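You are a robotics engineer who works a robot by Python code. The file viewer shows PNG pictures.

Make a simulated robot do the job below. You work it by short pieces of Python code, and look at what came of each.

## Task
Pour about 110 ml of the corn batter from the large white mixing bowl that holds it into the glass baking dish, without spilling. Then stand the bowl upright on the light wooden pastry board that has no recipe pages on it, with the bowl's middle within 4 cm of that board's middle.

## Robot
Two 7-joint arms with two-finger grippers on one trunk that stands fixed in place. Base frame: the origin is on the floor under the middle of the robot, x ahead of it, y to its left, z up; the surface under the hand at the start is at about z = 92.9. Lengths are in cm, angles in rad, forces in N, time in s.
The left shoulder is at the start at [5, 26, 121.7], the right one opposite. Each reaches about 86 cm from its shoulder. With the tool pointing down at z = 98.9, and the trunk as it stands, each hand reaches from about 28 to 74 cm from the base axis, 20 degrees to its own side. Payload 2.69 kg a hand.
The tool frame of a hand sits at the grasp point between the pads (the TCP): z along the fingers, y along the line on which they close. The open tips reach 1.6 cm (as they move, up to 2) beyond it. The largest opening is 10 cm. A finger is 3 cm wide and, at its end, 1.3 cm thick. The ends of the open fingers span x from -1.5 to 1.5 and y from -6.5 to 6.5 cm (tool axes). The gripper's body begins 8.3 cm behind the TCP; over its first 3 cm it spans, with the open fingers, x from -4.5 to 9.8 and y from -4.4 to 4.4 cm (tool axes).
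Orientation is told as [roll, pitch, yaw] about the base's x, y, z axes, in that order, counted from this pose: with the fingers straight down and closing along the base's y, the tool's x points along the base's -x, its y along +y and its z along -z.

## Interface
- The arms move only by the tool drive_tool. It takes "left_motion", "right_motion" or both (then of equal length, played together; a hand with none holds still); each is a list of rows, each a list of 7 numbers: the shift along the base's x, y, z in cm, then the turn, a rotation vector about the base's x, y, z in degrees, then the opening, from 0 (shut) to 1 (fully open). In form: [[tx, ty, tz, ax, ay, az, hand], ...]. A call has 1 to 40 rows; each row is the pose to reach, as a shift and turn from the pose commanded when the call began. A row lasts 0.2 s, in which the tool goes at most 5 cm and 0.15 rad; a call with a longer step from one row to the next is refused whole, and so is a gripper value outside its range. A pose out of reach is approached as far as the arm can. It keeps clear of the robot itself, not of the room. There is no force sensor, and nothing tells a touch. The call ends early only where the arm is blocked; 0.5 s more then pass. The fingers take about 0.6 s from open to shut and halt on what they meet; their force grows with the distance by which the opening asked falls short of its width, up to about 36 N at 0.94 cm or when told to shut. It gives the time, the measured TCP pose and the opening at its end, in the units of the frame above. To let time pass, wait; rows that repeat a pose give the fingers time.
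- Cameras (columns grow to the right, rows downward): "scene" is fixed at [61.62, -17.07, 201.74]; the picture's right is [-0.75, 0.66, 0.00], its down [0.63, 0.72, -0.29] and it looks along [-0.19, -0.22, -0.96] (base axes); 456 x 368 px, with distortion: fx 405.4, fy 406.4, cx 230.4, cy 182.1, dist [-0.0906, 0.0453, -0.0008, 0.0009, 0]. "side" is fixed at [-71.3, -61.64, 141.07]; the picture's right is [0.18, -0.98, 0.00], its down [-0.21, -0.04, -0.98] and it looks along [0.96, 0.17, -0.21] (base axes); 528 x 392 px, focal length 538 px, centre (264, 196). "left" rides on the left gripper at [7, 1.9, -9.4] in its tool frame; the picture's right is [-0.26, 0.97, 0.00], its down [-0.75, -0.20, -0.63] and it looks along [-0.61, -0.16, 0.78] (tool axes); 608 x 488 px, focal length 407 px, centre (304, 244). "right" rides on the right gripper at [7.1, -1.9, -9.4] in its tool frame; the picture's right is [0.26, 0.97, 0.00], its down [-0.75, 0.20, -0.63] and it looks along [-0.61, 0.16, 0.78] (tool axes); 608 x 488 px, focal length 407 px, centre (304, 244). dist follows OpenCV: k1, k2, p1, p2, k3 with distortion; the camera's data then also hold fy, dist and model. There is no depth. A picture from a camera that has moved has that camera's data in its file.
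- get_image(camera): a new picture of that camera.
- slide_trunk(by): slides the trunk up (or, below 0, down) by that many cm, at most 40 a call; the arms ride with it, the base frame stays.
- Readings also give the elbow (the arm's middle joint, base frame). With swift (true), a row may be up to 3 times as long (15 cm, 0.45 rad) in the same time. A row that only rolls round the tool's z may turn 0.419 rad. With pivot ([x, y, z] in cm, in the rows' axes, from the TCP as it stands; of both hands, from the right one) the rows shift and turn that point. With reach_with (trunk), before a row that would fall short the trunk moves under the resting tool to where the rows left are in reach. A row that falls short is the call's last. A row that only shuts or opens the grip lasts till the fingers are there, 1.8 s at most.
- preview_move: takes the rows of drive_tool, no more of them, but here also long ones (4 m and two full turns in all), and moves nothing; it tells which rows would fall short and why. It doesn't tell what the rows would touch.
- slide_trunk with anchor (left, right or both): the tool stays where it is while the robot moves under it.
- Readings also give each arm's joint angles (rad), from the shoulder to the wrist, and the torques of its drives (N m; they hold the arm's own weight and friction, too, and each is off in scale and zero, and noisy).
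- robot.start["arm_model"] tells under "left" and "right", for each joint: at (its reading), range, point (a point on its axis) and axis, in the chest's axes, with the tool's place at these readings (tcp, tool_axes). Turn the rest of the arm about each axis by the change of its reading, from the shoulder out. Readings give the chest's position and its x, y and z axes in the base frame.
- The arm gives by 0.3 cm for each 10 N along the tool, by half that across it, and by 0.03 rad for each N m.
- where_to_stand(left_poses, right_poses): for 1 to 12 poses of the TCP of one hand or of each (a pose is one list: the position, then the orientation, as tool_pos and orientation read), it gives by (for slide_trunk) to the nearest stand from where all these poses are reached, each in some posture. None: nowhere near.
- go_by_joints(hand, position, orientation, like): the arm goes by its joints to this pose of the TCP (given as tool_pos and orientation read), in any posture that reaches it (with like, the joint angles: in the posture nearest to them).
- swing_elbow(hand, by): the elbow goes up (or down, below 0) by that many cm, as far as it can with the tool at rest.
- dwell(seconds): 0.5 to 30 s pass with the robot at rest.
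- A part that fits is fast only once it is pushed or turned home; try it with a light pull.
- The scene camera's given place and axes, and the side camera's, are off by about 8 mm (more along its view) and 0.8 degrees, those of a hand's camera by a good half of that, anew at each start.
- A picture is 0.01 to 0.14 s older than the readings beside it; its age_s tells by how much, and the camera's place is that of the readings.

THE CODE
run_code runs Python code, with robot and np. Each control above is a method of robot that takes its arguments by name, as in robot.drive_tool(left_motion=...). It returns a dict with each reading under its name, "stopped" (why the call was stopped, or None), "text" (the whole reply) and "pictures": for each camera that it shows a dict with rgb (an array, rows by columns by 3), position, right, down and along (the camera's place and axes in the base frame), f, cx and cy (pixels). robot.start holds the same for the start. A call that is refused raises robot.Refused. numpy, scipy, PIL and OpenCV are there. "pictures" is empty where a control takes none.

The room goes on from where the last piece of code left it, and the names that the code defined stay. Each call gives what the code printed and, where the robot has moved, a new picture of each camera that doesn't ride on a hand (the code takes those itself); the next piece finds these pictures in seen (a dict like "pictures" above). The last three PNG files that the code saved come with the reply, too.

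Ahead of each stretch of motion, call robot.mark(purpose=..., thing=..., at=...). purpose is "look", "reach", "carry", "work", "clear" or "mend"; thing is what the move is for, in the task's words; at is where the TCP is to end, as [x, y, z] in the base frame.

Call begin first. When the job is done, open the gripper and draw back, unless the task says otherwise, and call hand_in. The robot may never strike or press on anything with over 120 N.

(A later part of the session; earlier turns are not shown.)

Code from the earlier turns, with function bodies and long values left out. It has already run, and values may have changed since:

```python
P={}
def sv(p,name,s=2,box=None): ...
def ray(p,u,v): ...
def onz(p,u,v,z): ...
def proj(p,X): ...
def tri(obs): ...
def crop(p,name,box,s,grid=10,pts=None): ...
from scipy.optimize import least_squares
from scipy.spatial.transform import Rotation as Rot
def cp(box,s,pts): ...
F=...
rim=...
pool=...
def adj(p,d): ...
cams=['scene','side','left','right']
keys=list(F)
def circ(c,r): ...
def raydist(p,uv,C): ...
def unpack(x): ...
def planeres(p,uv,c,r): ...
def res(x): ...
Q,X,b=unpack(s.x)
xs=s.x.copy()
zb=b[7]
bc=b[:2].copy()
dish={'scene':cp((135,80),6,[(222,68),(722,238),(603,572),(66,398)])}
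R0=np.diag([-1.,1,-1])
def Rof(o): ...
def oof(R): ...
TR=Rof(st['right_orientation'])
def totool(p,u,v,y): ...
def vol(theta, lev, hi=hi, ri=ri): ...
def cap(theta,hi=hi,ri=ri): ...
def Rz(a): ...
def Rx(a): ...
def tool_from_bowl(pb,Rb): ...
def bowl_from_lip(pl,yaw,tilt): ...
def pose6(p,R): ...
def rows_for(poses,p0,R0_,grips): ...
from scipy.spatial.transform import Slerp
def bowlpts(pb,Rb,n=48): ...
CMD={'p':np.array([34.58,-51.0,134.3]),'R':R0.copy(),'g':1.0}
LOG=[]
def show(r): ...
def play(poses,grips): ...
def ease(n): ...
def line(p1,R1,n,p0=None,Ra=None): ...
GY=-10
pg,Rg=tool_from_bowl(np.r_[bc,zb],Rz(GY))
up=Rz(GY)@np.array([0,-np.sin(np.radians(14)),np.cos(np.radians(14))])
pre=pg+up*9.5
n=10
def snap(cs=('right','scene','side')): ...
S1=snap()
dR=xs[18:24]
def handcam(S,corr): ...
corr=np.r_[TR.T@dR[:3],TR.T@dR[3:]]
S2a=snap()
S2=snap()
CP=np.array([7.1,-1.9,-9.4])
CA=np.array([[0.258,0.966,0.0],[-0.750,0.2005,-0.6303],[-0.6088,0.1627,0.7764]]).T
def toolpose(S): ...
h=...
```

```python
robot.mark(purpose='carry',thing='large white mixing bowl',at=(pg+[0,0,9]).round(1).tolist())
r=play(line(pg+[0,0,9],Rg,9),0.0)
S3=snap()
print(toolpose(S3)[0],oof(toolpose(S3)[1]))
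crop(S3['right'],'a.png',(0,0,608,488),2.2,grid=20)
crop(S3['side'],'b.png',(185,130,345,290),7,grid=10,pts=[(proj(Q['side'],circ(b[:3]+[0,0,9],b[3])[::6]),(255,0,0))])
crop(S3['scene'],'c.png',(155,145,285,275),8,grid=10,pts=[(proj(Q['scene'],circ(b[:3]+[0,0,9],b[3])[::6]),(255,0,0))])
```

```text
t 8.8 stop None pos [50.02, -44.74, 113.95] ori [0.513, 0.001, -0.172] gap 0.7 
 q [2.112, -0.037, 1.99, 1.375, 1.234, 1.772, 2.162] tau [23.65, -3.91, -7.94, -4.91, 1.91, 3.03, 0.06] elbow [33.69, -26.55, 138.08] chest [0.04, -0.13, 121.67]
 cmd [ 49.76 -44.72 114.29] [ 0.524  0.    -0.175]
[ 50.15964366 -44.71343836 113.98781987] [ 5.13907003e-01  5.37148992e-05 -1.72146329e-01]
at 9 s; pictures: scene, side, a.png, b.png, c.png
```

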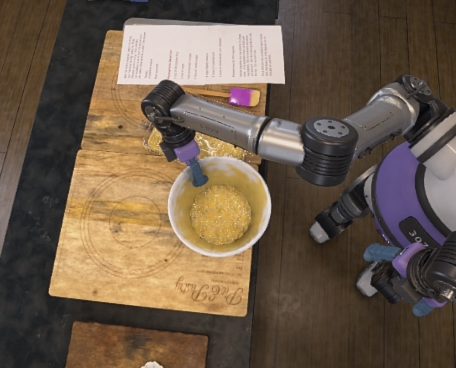

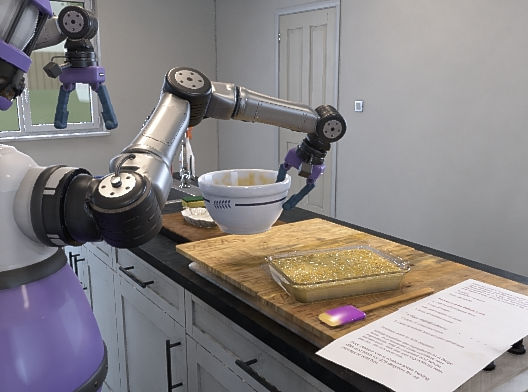

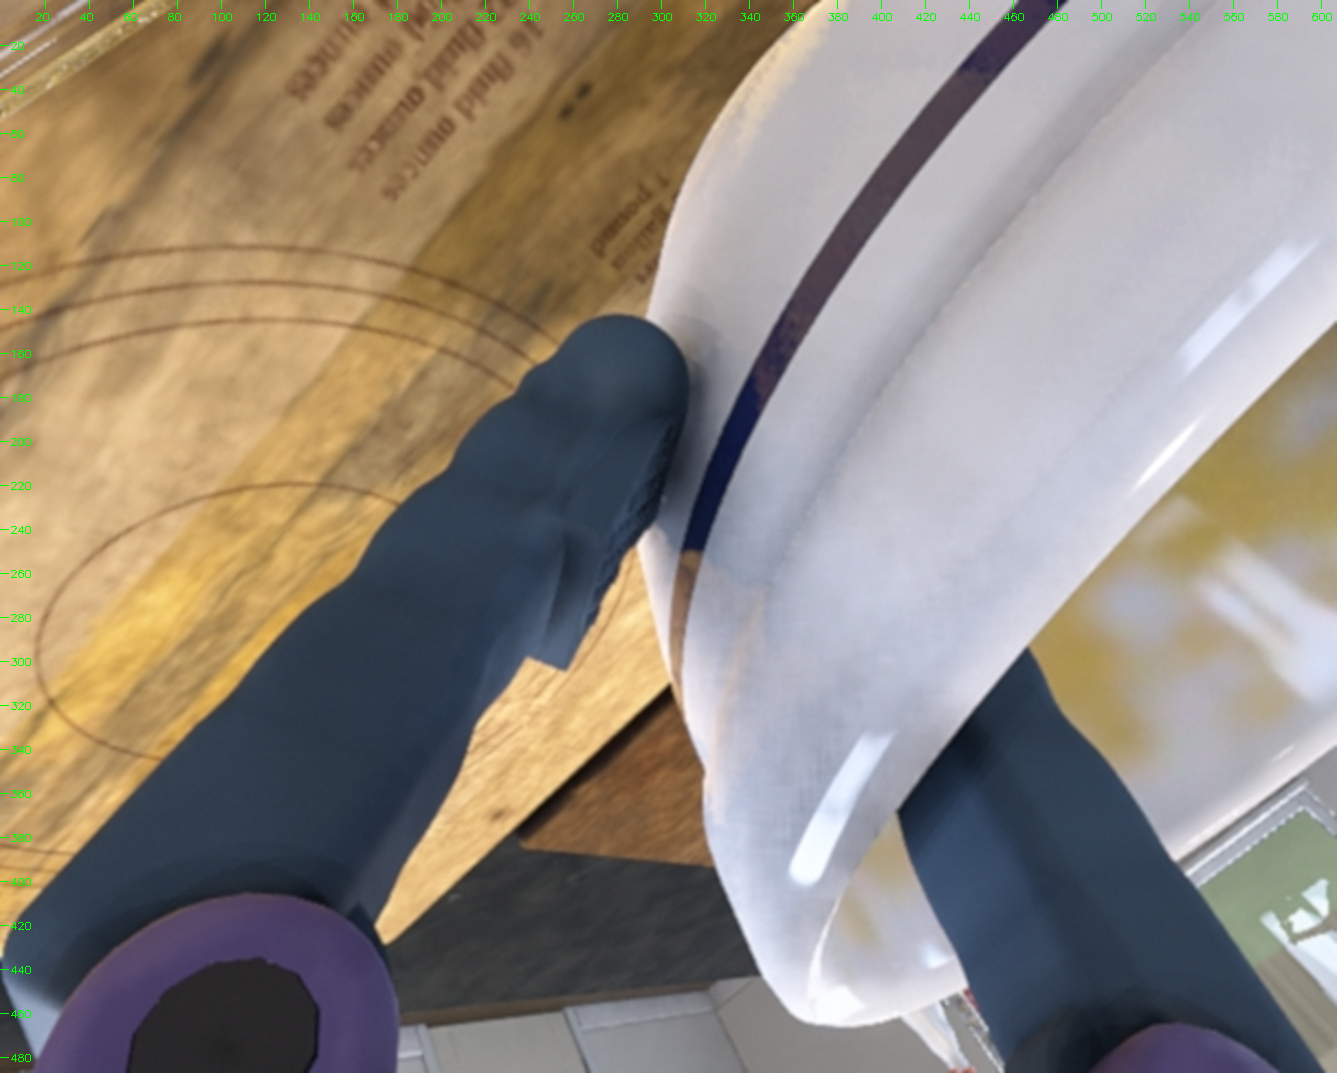

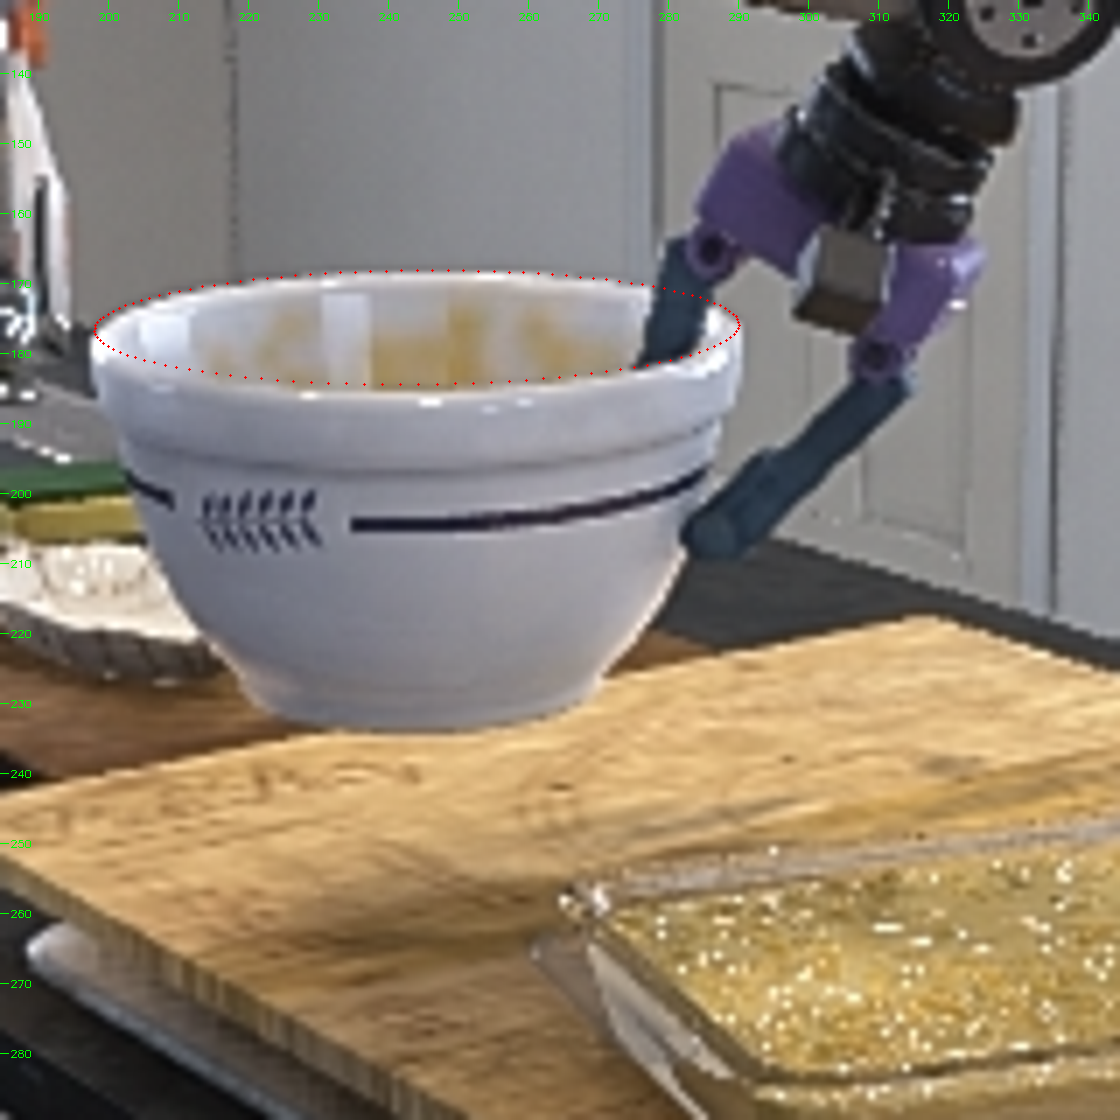

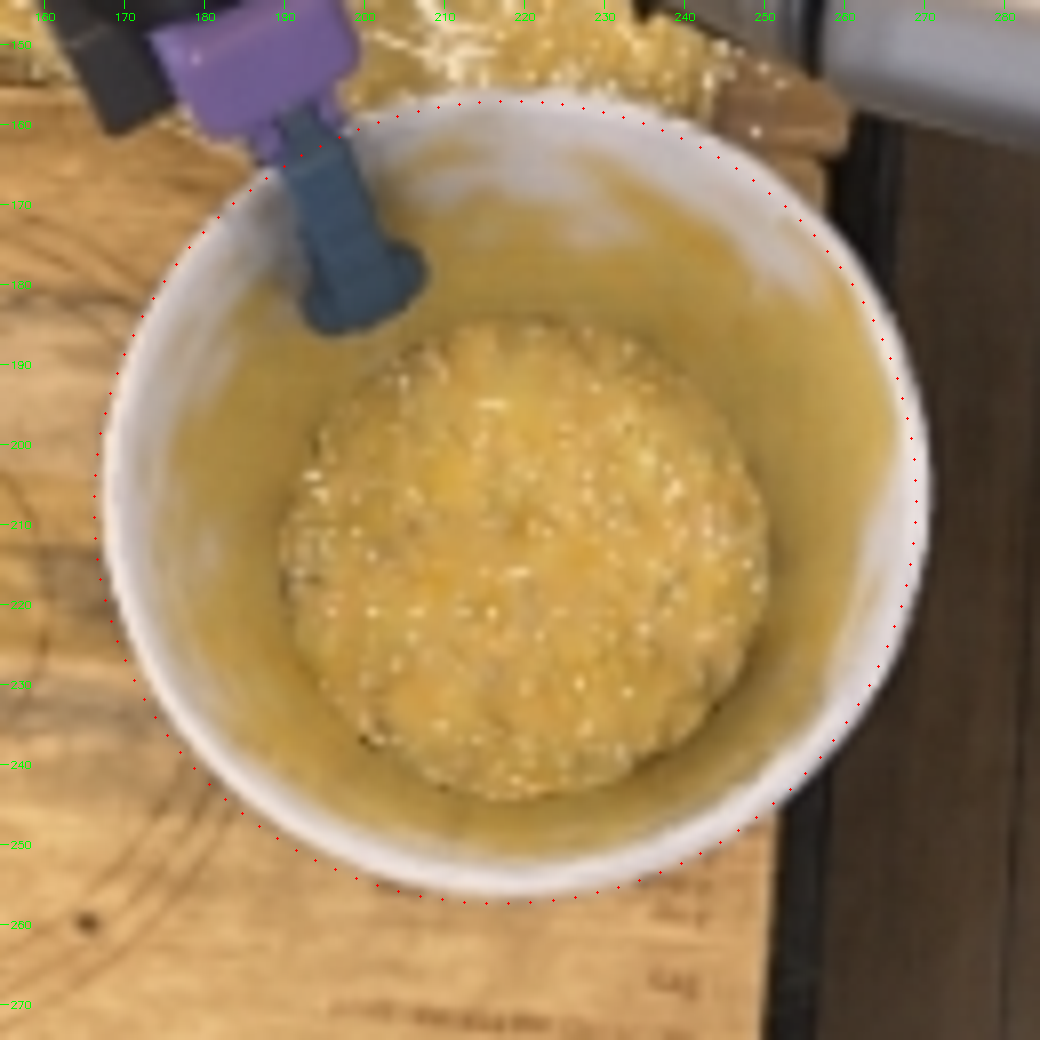

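```python
def avg(cam,n=6):
    ims=[robot.get_image(camera=cam)['pictures'][cam]['rgb'].astype(np.float32) for _ in range(n)]
    return np.mean(ims,0),np.std(ims,0).mean()
A3={}
for c in ['scene','side']:
    A3[c],sd_=avg(c); print(c,sd_)
# joint fit: hand cam correction, rim torus, stripe, pose on table (start,S1,S2a) and in hand (S3)
rimS3={'scene':cp((155,145),8,[(103,480),(115,390),(150,300),(210,220),(400,105),(500,89),(600,92),(700,122),(790,185),(865,275),(915,385),(931,490),(920,600),(875,705),(800,790),(700,855),(600,889),(500,896),(400,882),(300,840),(210,770),(145,675),(112,580)]),
'side':cp((185,130),7,[(93,345),(110,317),(170,292),(260,277),(400,269),(520,270),(620,280),(725,303),(742,330)]),
'right':cp((0,0),2.2,[(1335,322),(1200,462),(1100,570),(1028,650),(960,732),(898,810),(850,885),(800,1020),(850,1026),(900,1014),(955,995),(1190,858),(1335,752)])}
stripeS3=cp((0,0),2.2,[(1046,0),(970,82),(900,168),(830,258),(760,372),(715,478),(688,575),(677,650)])
rimS1=cp((0,0),2.2,[(820,0),(760,90),(700,215),(660,330),(640,430),(700,643),(780,657),(850,645),(1060,537),(1180,420),(1280,295),(1335,220)])
stripeS1=cp((0,0),2.2,[(665,0),(620,80),(590,160),(570,250),(564,320)])
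poolS1=cp((0,0),2.2,[(660,356),(700,373),(750,374),(800,358),(850,327),(900,280),(940,225),(975,160),(1000,90),(1005,40),(1000,5)])
rimS2a=cp((0,0),2.2,[(1335,382),(1200,513),(1078,636),(1000,720),(938,790),(880,865),(810,1030),(860,1030),(920,1007),(985,975),(1200,835),(1335,722)])
stripeS2a=cp((0,0),2.2,[(1122,0),(1025,85),(920,200),(850,285),(790,380),(720,525),(690,610),(679,670)])
th=np.linspace(0,2*np.pi,1440,endpoint=False)
def circ3(pb,Rb,h,r): return np.stack([r*np.cos(th),r*np.sin(th),h+0*th],1)@Rb.T+pb
def rays(p,uv):
    o=np.array(p['position'],float); return o,np.array([ray(p,u,v)[1] for u,v in uv])
def torusres(p,uv,pb,Rb,h,r,a):
    o,D=rays(p,uv); W=circ3(pb,Rb,h,r)-o; T=D@W.T; d2=(W*W).sum(1)[None]-T*T
    i=d2.argmin(1); k=np.arange(len(D)); n=len(th)
    y0,y1,y2=d2[k,(i-1)%n],d2[k,i],d2[k,(i+1)%n]; m=y1-(y0-y2)**2/(8*(y0-2*y1+y2)+1e-12)
    return (np.sqrt(np.maximum(m,0))-a)/T[k,i]*p['f']
def circres(p,uv,pb,Rb,h,r):
    C=proj(p,circ3(pb,Rb,h,r)); out=[]
    W=circ3(pb,Rb,h,r)-p['position']; ok=W@p['along']>0.5
    for q in uv:
        d=np.linalg.norm(C-q,axis=1); d[~ok]=1e9; i=d.argmin(); t=C[(i+1)%len(th)]-C[i-1]; t/=np.linalg.norm(t); e=q-C[i]; out.append(t[0]*e[1]-t[1]*e[0])
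    return np.array(out)
F['A']['S1']=tuple(cp((0,0),2.2,[(535,796)])[0]); F['B']['S1']=tuple(cp((0,0),2.2,[(466,660)])[0])
F['A']['S2a']=tuple(cp((0,0),2.2,[(563,966)])[0]); F['C']['S2a']=tuple(cp((0,0),2.2,[(492,860)])[0])
F['C']['S1']=F['B'].pop('S1')
F['A']['S3']=tuple(cp((0,0),2.2,[(498,815)])[0])
def hc(S,c):
    R=toolpose(S)[1]; return adj(S['right'],np.r_[R@c[:3],R@c[3:]])
S0={'right':P['right']}
nk=len(keys)
def unpack2(x):
    Q={c:adj(P[c],x[6*i:6*i+6]) for i,c in enumerate(cams[:3])}
    for nm,S in [('right',S0),('S1',S1),('S2a',S2a),('S3',S3)]: Q[nm]=hc(S,x[18:24])
    return Q,x[24:24+3*nk].reshape(-1,3),x[24+3*nk:]
I3=np.eye(3)
def res2(x):
    Q,X,b=unpack2(x); r=[]
    for i in range(4):
        s=1 if i<2 else .6
        r+=list(x[6*i:6*i+3]/(.55*s))+list(x[6*i+3:6*i+6]/(np.radians(.5)*s))
    for k,Xk in zip(keys,X):
        for c,uv in F[k].items(): r+=list((proj(Q[c],Xk)[0]-uv)/(0.7 if c[0]!='S' else 2))
    for k in ['A','B','C','FL','NL','NR','Dry']: r.append((X[keys.index(k),2]-b[2])/.05)
    pb=b[:3]; hr,rr,ar,hs,rs,hp,rp=b[3:10]; pb3=b[10:13]; Rb3=Rot.from_rotvec([b[13],b[14],0]).as_matrix()
    for c,uv in rim.items(): r+=list(torusres(Q[c],uv,pb,I3,hr,rr,ar)/.8)
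    r+=list(torusres(Q['S1'],rimS1,pb,I3,hr,rr,ar)/2.5)+list(torusres(Q['S2a'],rimS2a,pb,I3,hr,rr,ar)/6)
    r+=list(circres(Q['S1'],stripeS1,pb,I3,hs,rs)/2.5)+list(circres(Q['S2a'],stripeS2a,pb,I3,hs,rs)/5)
    for c,uv in pool.items(): r+=list(circres(Q[c],uv,pb,I3,hp,rp)/1.0)
    r+=list(circres(Q['S1'],poolS1,pb,I3,hp,rp)/2.5)
    for c,uv in rimS3.items(): r+=list(torusres(Q['S3' if c=='right' else c],uv,pb3,Rb3,hr,rr,ar)/(5 if c=='right' else .8))
    r+=list(circres(Q['S3'],stripeS3,pb3,Rb3,hs,rs)/4)
    return np.array(r)
x0=np.r_[xs[:18],corr,X.ravel(),bc,zb,11.9,10.6,.4,8.3,10.05,2.9,7.1,51.2,-34.8,zb+8.7,0,0]
s2=least_squares(res2,x0,loss='soft_l1',x_scale='jac'); Q2,X2,b2=unpack2(s2.x); corr2=s2.x[18:24]
print(s2.cost,len(s2.fun)); print(s2.x[:24].reshape(4,6).round(3)); print(b2.round(3)); print(s2.fun.round(1))
print(dict(zip(keys,X2.round(1).tolist())))
```

```text
scene 0.6629673
side 0.662604
27.192252340983867 261
[[ 0.189 -0.52  -0.163 -0.006 -0.001  0.023]
 [ 0.188  0.503  0.362  0.005  0.003 -0.004]
 [-0.004  0.123  0.034  0.008  0.004  0.011]
 [ 0.075 -0.03  -0.053  0.003  0.005 -0.004]]
[ 5.14430e+01 -3.47310e+01  9.78710e+01  1.23230e+01  1.08170e+01
  1.23000e-01  8.01500e+00  1.00940e+01  2.91100e+00  7.10000e+00
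  5.11470e+01 -3.47820e+01  1.06678e+02  1.00000e-03 -1.70000e-02]
[ 0.3 -0.9 -0.3 -0.7 -0.1  2.6  0.3  0.9  0.7  0.5  0.4 -0.5 -0.   0.4
  0.1  1.6  0.7  2.   0.2 -0.1 -0.2  0.6  1.  -0.7  0.  -0.2  0.1 -0.8
 -0.2  0.4  0.2 -0.1  0.3  0.1 -0.3  0.7  0.4 -0.5  0.   0.6  0.1 -0.5
 -0.2  0.1  0.2  0.3  0.6  0.  -0.2  0.3  1.  -1.1 -0.3 -0.4  0.8  0.5
 -0.  -0.2  0.1  0.  -0.3  0.3 -0.2 -0.3 -0.5 -0.7 -0.1 -0.1  0.1 -0.
  0.5  0.8 -0.3  0.5 -0.2 -0.5 -0.  -0.1  0.1  0.   0.1 -0.5  0.1  0.5
 -0.  -0.2 -0.2  0.6 -0.  -0.1  0.   0.1  0.1 -0.1 -0.6 -0.3  0.1 -0.1
 -0.5  0.5 -0.  -0.5 -0.   0.5  1.   0.1 -0.4 -0.6 -0.5 -0.1 -0.5  0.8
  0.7 -0.4 -1.  -0.9  0.2  0.2  0.1 -1.   2.5  0.7  0.1 -0.   0.5  0.5
  0.  -0.2 -0.3  0.5 -0.7 -0.3  1.1  1.7  1.8  0.7 -0.2 -0.7 -0.5 -0.
  0.  -0.5 -0.1  0.   0.   0.  -0.   0.1 -0.4 -0.3 -0.2 -0.1 -0.  -0.1
  0.3  0.5  0.2 -0.1  0.  -0.7 -0.2 -0.   0.3  0.1 -0.4 -0.2 -0.2 -0.2
  0.4  0.3 -0.  -0.1 -0.3 -0.5 -0.5 -0.1 -0.  -0.2  0.  -0.5 -0.6 -0.6
  0.5  0.6 -0.2  0.   0.2  0.3  0.3  1.1  0.1 -0.   0.1 -0.1 -1.3 -0.7
  0.8  0.1  0.3  0.3 -0.  -0.4 -0.7 -0.9 -0.5  0.5  0.6  0.1 -0.1  0.1
  0.3  0.  -0.3 -0.5  0.1  0.3 -0.5 -0.3 -0.3 -0.6 -0.1  0.2 -0.1 -0.2
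 -0.1 -0.2  0.1  0.2  0.4  0.1 -0.1 -0.3 -0.4  0.3  0.2 -0.1 -0.  -0.2
  0.6 -0.2 -0.1  0.1  0.1  0.1  0.1 -0.1  0.  -0.4  0.2  0.1 -0.2 -0.2
 -0.1 -0.1 -0.  -0.   0.5  0.6  0.1 -0.4 -0.5]
{'A': [86.7, -41.8, 97.9], 'B': [73.4, -50.9, 97.9], 'C': [73.0, -45.1, 97.9], 'FL': [96.6, -48.8, 97.9], 'NL': [61.1, -13.0, 97.9], 'NR': [33.1, -41.0, 97.9], 'Dry': [54.8, -23.4, 97.9], 'D1': [95.5, -39.8, 95.9], 'D2': [71.3, -15.5, 95.5], 'D3': [120.4, -15.2, 96.0]}
at 9 s; pictures: none, as the robot has not moved
```

```python
zb=b2[2]; Q=Q2
p3,R3=toolpose(S3); Rb3=Rot.from_rotvec([b2[13],b2[14],0]).as_matrix()@Rz(GY); pb3=b2[10:13]
Rbt=Rb3.T@R3; pbt=Rb3.T@(p3-pb3); print(pbt.round(2),oof(Rbt).round(3))
def bowl_from_tool(p,R): Rb=R@Rbt.T; return p-Rb@pbt,Rb
LIP=np.array([0,10.8,12.4])
dc=np.array([onz(Q['scene'],u,v,102.0) for u,v in dish['scene']]); DC=dc.mean(0)[:2]; print(dc.round(1),DC)
BM=np.array([X2[keys.index(k)] for k in ['FL','NL','NR']]+[onz(Q['scene'],77.5,149.1,zb)]).mean(0); print(BM)
PY=-20; u=Rz(PY)@[0,1,0]
def pourpose(t,z=None,f=-1):
    if z is None: z=np.interp(t,[30,42,52,60,70],[113.5,111,108.8,108,107.5])
    return tool_from_bowl(*bowl_from_lip(np.r_[DC+f*u[:2],z],PY,t))
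pE,RE=pourpose(42,f=0)
n=22; path=[]
sl=Slerp([0,1],Rot.from_matrix([CMD['R'],RE]))
for s in ease(n):
    path.append((CMD['p']+(pE-CMD['p'])*s,sl(s).as_matrix()))
for p,R in path[::2]:
    B=bowl_from_tool(p,R); print(p.round(1),(B[0]+B[1]@LIP).round(1),bowlpts(*B)[:,2].min().round(1))
pv=path+[pourpose(t) for t in [48,52,56,60,64,68]]
print(robot.preview_move(right_motion=rows_for(pv,CMD['p'],CMD['R'],[0]*len(pv)))['text'])
```

```text
[ 0.87 -9.93  7.33] [0.511 0.016 0.002]
[[ 38.6 -71.7 102. ]
 [ 26.5 -50.4 102. ]
 [ 40.7 -41.7 102. ]
 [ 53.8 -63.1 102. ]] [ 39.87984413 -56.75367158]
[ 64.88187618 -44.82206982  97.87648716]
[ 49.7 -44.9 114.3] [ 52.4 -24.4 119.6] 107.0
[ 49.  -46.2 114.6] [ 51.9 -25.6 119.2] 106.9
[ 47.7 -48.7 115.2] [ 51.  -27.8 118.5] 106.5
[ 46.1 -51.9 115.9] [ 49.8 -30.9 117.5] 106.1
[ 44.1 -55.7 116.8] [ 48.3 -34.7 116.4] 105.6
[ 42.  -59.7 117.7] [ 46.6 -39.  115.2] 105.3
[ 39.9 -63.8 118.6] [ 44.9 -43.5 114. ] 105.0
[ 38.  -67.5 119.5] [ 43.2 -47.9 112.9] 104.9
[ 36.3 -70.8 120.2] [ 41.8 -51.8 112. ] 104.9
[ 35.1 -73.2 120.8] [ 40.6 -54.8 111.4] 105.0
[ 34.4 -74.5 121.1] [ 40.  -56.5 111. ] 105.1
every row is in reach
at 9 s; pictures: scene, side
```

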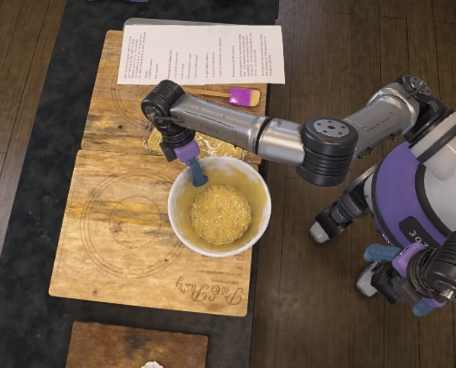

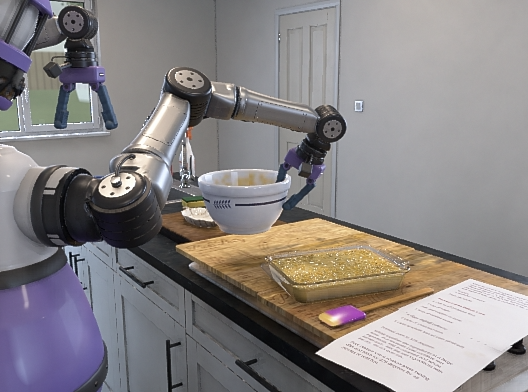

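```python
path=[(p+[0,0,1.2*np.sin(np.pi*s)],R) for (p,R),s in zip(path,ease(n))]
path[-1]=(pE,RE)
robot.mark(purpose='carry',thing='large white mixing bowl',at=pE.round(1).tolist())
r=play(path,0.0)
S4=snap()
def bowlnow(S):
    pb,Rb=bowl_from_tool(*toolpose(S)); return pb,Rb
def tiltof(Rb): return np.degrees(np.arccos(Rb[2,2]))
B4=bowlnow(S4); print(tiltof(B4[1]),B4[0]+B4[1]@LIP)
crop(S4['right'],'a.png',(0,0,608,488),2.2,grid=20,pts=[(proj(hc(S4,corr2),circ3(*B4,b2[6],b2[7])[::12]),(255,0,0)),(proj(hc(S4,corr2),circ3(*B4,b2[3],b2[4])[::12]),(255,0,0))])
crop(S4['side'],'b.png',(255,150,455,310),6,grid=10,pts=[(proj(Q['side'],circ3(*B4,b2[3],b2[4])[::12]),(255,0,0))])
crop(S4['scene'],'c.png',(125,20,275,180),7,grid=10,pts=[(proj(Q['scene'],circ3(*B4,b2[3],b2[4])[::12]),(255,0,0))])
```

```text
t 13.9 stop None pos [34.15, -74.86, 120.75] ori [-0.222, 0.015, -0.357] gap 0.74 
 q [2.073, 0.346, 1.52, 1.105, 0.986, 1.473, 2.011] tau [17.61, -9.88, -10.75, -5.21, -0.25, 0.31, 0.08] elbow [31.83, -39.03, 137.02] chest [0.09, -0.15, 122.32]
 cmd [ 34.27 -74.71 121.1 ] [-0.223  0.014 -0.358]
41.94436855358632 [ 39.99617583 -56.79192463 110.75662076]
at 14 s; pictures: scene, side, a.png, b.png, c.png
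```

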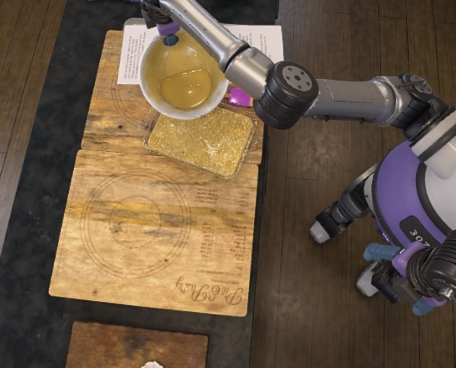

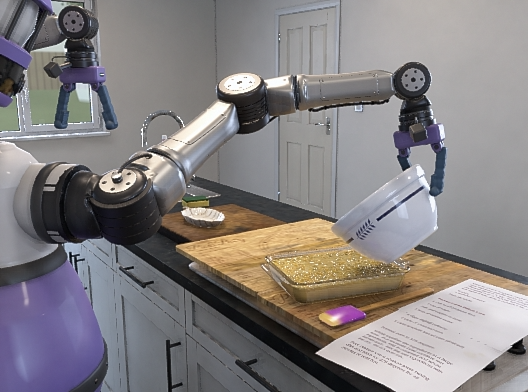

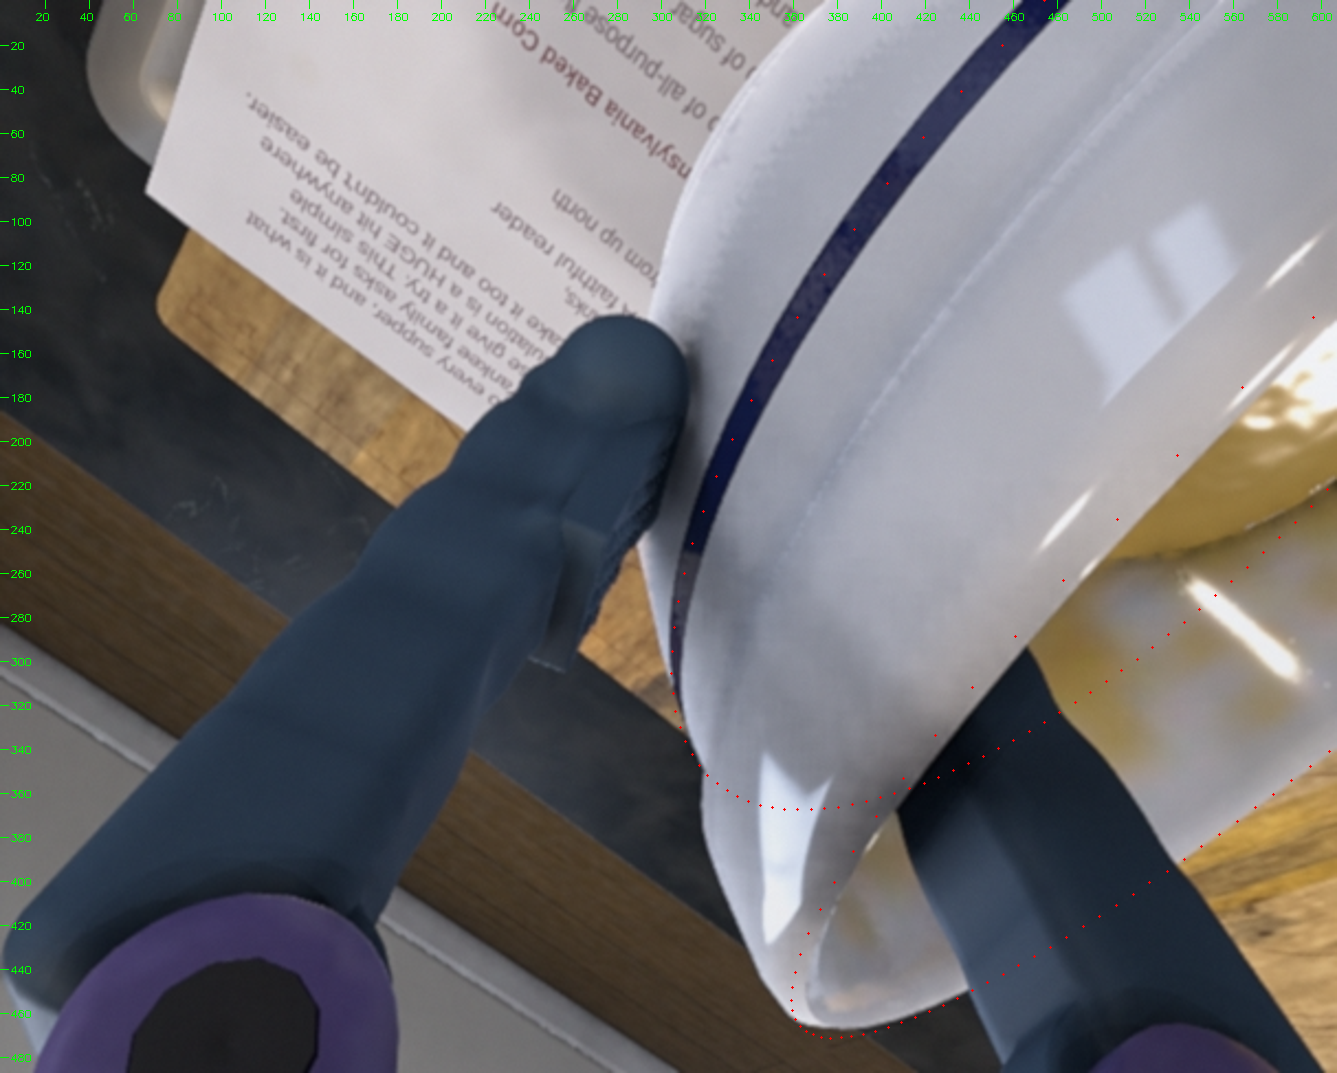

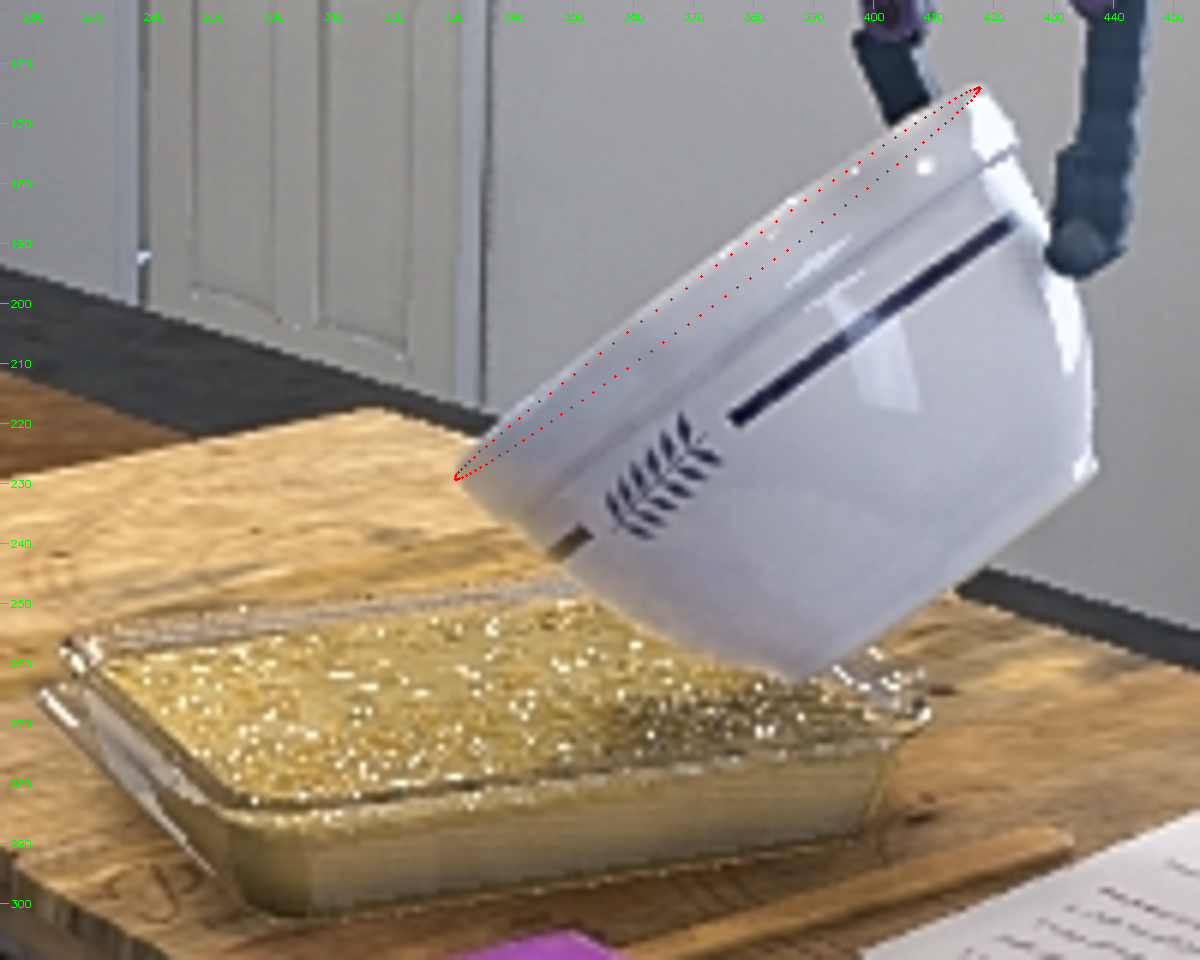

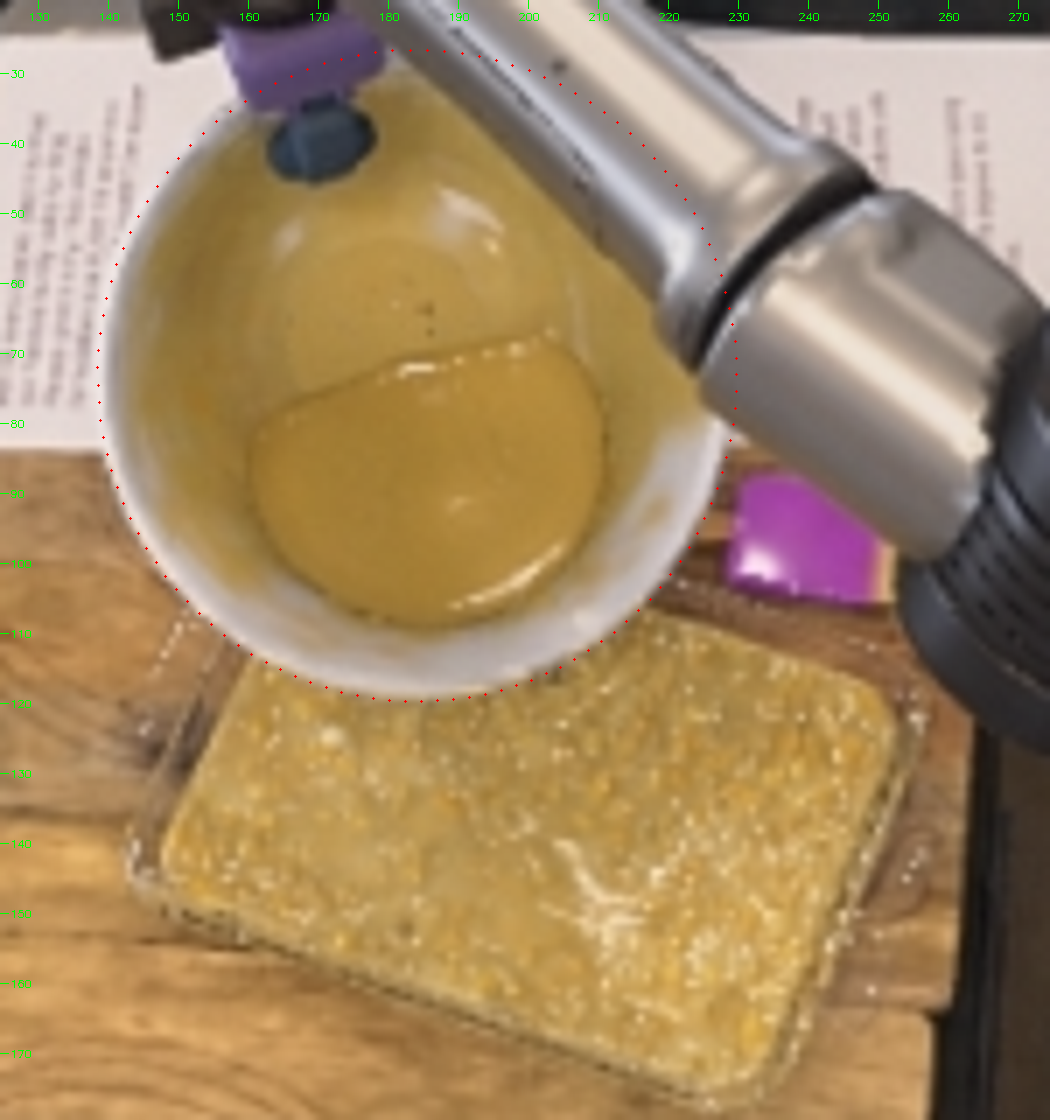

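```python
S5=snap(); B5=bowlnow(S5)
hi=np.array([0.8,0.85,1.1,1.6,2.2,2.9,3.6,4.8,6.3,7.8,9.1,10.6,11.6,12.4])
ri=np.array([0,4.6,5.3,6.0,6.6,7.1,7.6,8.35,8.9,9.25,9.5,9.85,10.15,10.6])
from scipy.optimize import brentq
def outline(B,V,hi=hi,ri=ri):
    pb,Rb=B; t=np.arccos(Rb[2,2]); lev=brentq(lambda l:vol(t,l,hi,ri)-V,-15,15)
    g=Rb[2,:2]; a0=np.arctan2(-g[1],-g[0]); pts=[]
    hs=np.interp(np.linspace(0,len(hi)-1,200),np.arange(len(hi)),hi); rs=np.interp(hs,hi,ri)
    for h,r in zip(hs,rs):
        c=(h*np.cos(t)-lev)/np.sin(t)/max(r,1e-6)
        if abs(c)<1:
            for sg in (1,-1): a=a0+sg*np.arccos(c); pts.append([r*np.cos(a),r*np.sin(a),h])
    return np.array(pts)@Rb.T+pb
o1,o2=outline(B5,250),outline(B5,170)
crop(S5['scene'],'a.png',(135,35,235,125),11,grid=5)
crop(S5['scene'],'b.png',(135,35,235,125),11,grid=5,pts=[(proj(Q['scene'],o1),(255,0,0)),(proj(Q['scene'],o2),(0,0,255))])
h=hc(S5,corr2)
crop(h,'c.png',(420,100,608,420),3.5,grid=20,pts=[(proj(h,o1),(255,0,0)),(proj(h,o2),(0,0,255))])
print(S5['t'], np.abs(S5['scene']['rgb'][60:115,155:215].astype(float)-S4['scene']['rgb'][60:115,155:215]).mean())
```

```text
None 3.041818181818182
at 16 s; pictures: a.png, b.png, c.png
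```

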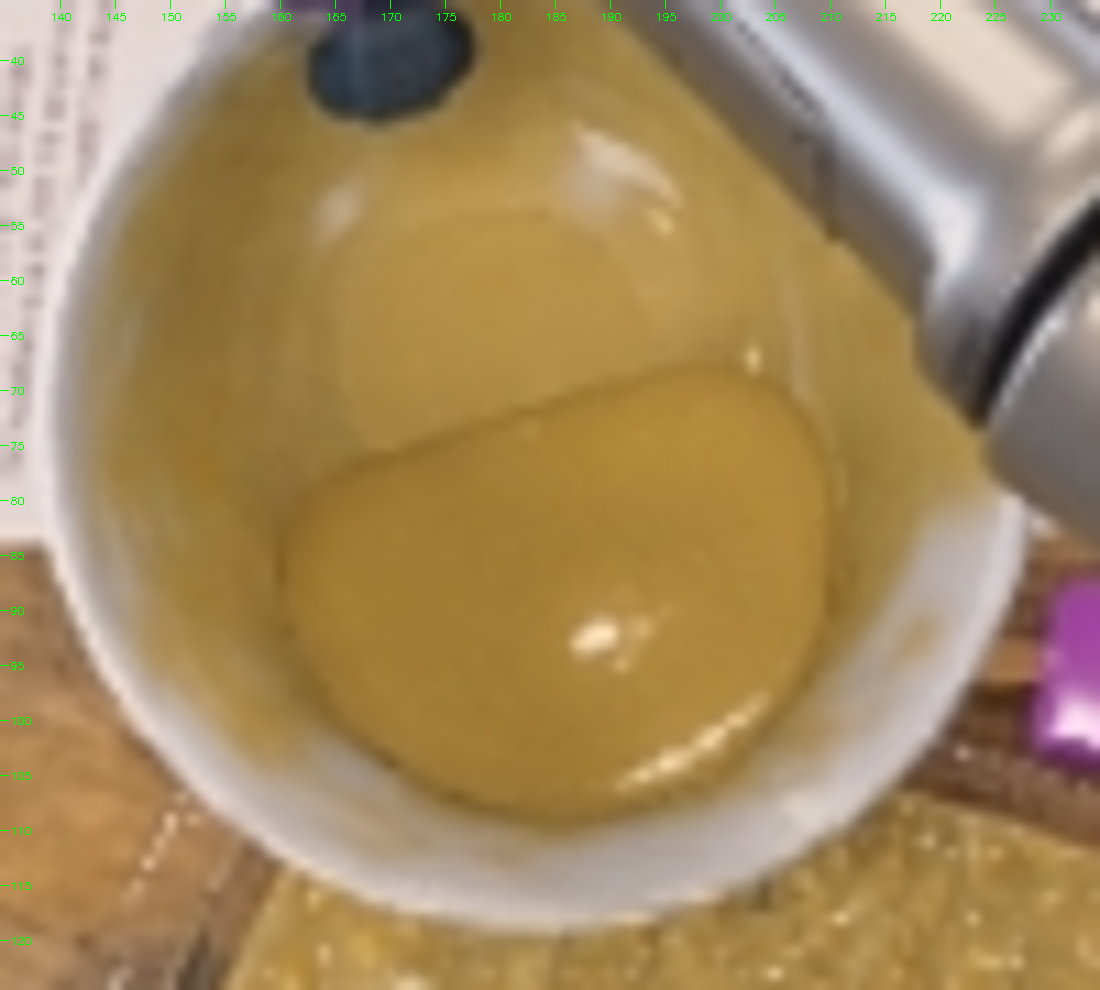

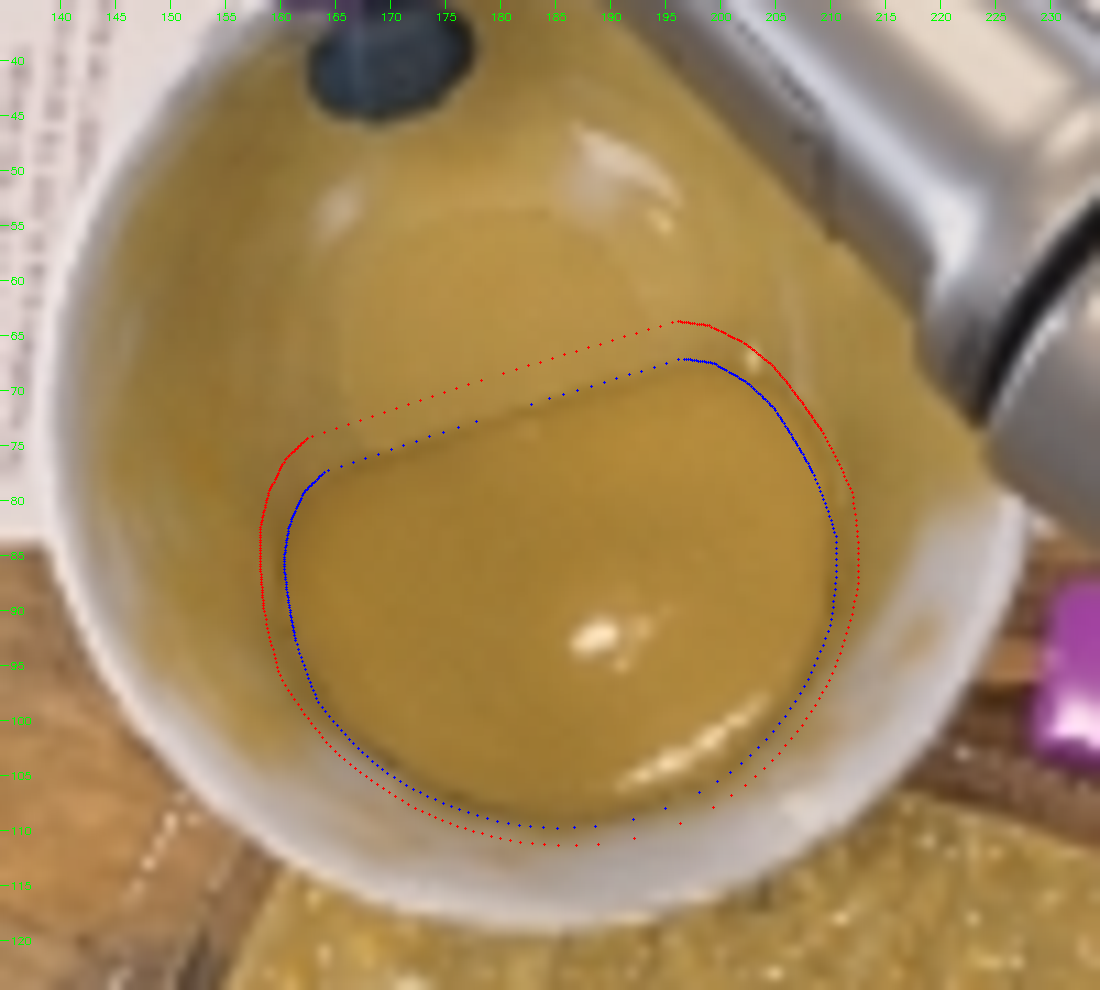

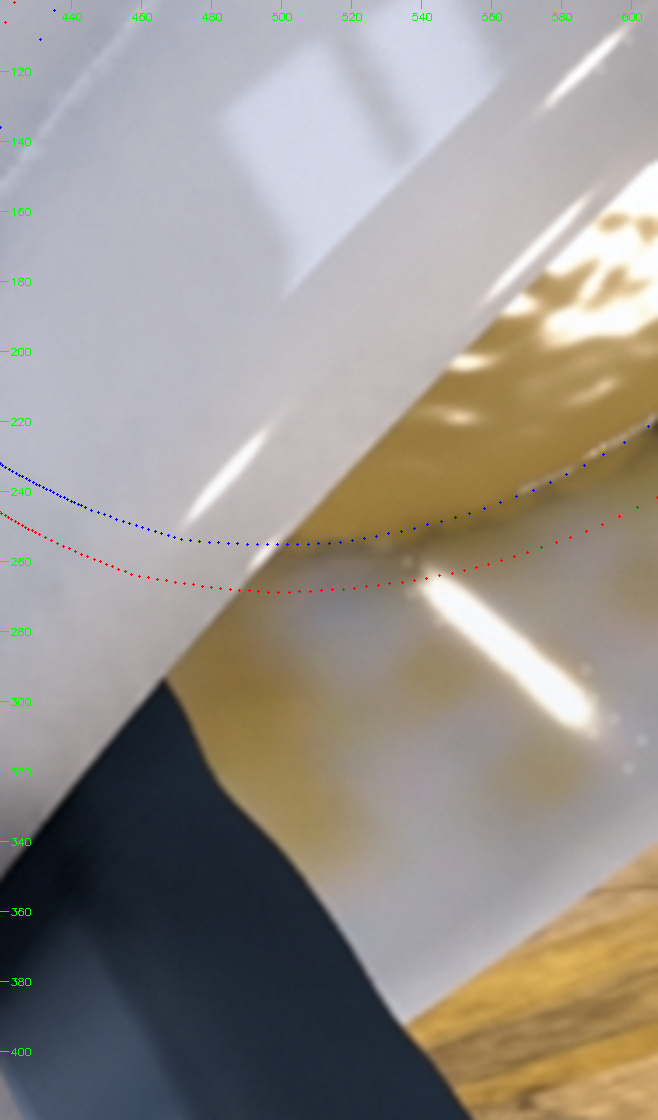

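```python
A5={}
for c in ['scene','side','right']: A5[c],_=avg(c,5)
def enh(a,box):
    g=a.copy(); sub=g[box[1]:box[3],box[0]:box[2]]
    lo,hi_=np.percentile(sub,3,axis=(0,1)),np.percentile(sub,93,axis=(0,1))
    return np.clip((g-lo)/(hi_-lo)*255,0,255).astype(np.uint8)
E=enh(A5['scene'],(158,48,212,105))
crop(E,'a.png',(135,35,235,125),11,grid=5)
crop(A5['side'].astype(np.uint8),'b.png',(320,155,445,270),9,grid=5,pts=[(proj(Q['side'],bowlpts(*B5,n=120)),(255,0,0))])
```

```text
at 16 s; pictures: a.png, b.png
```

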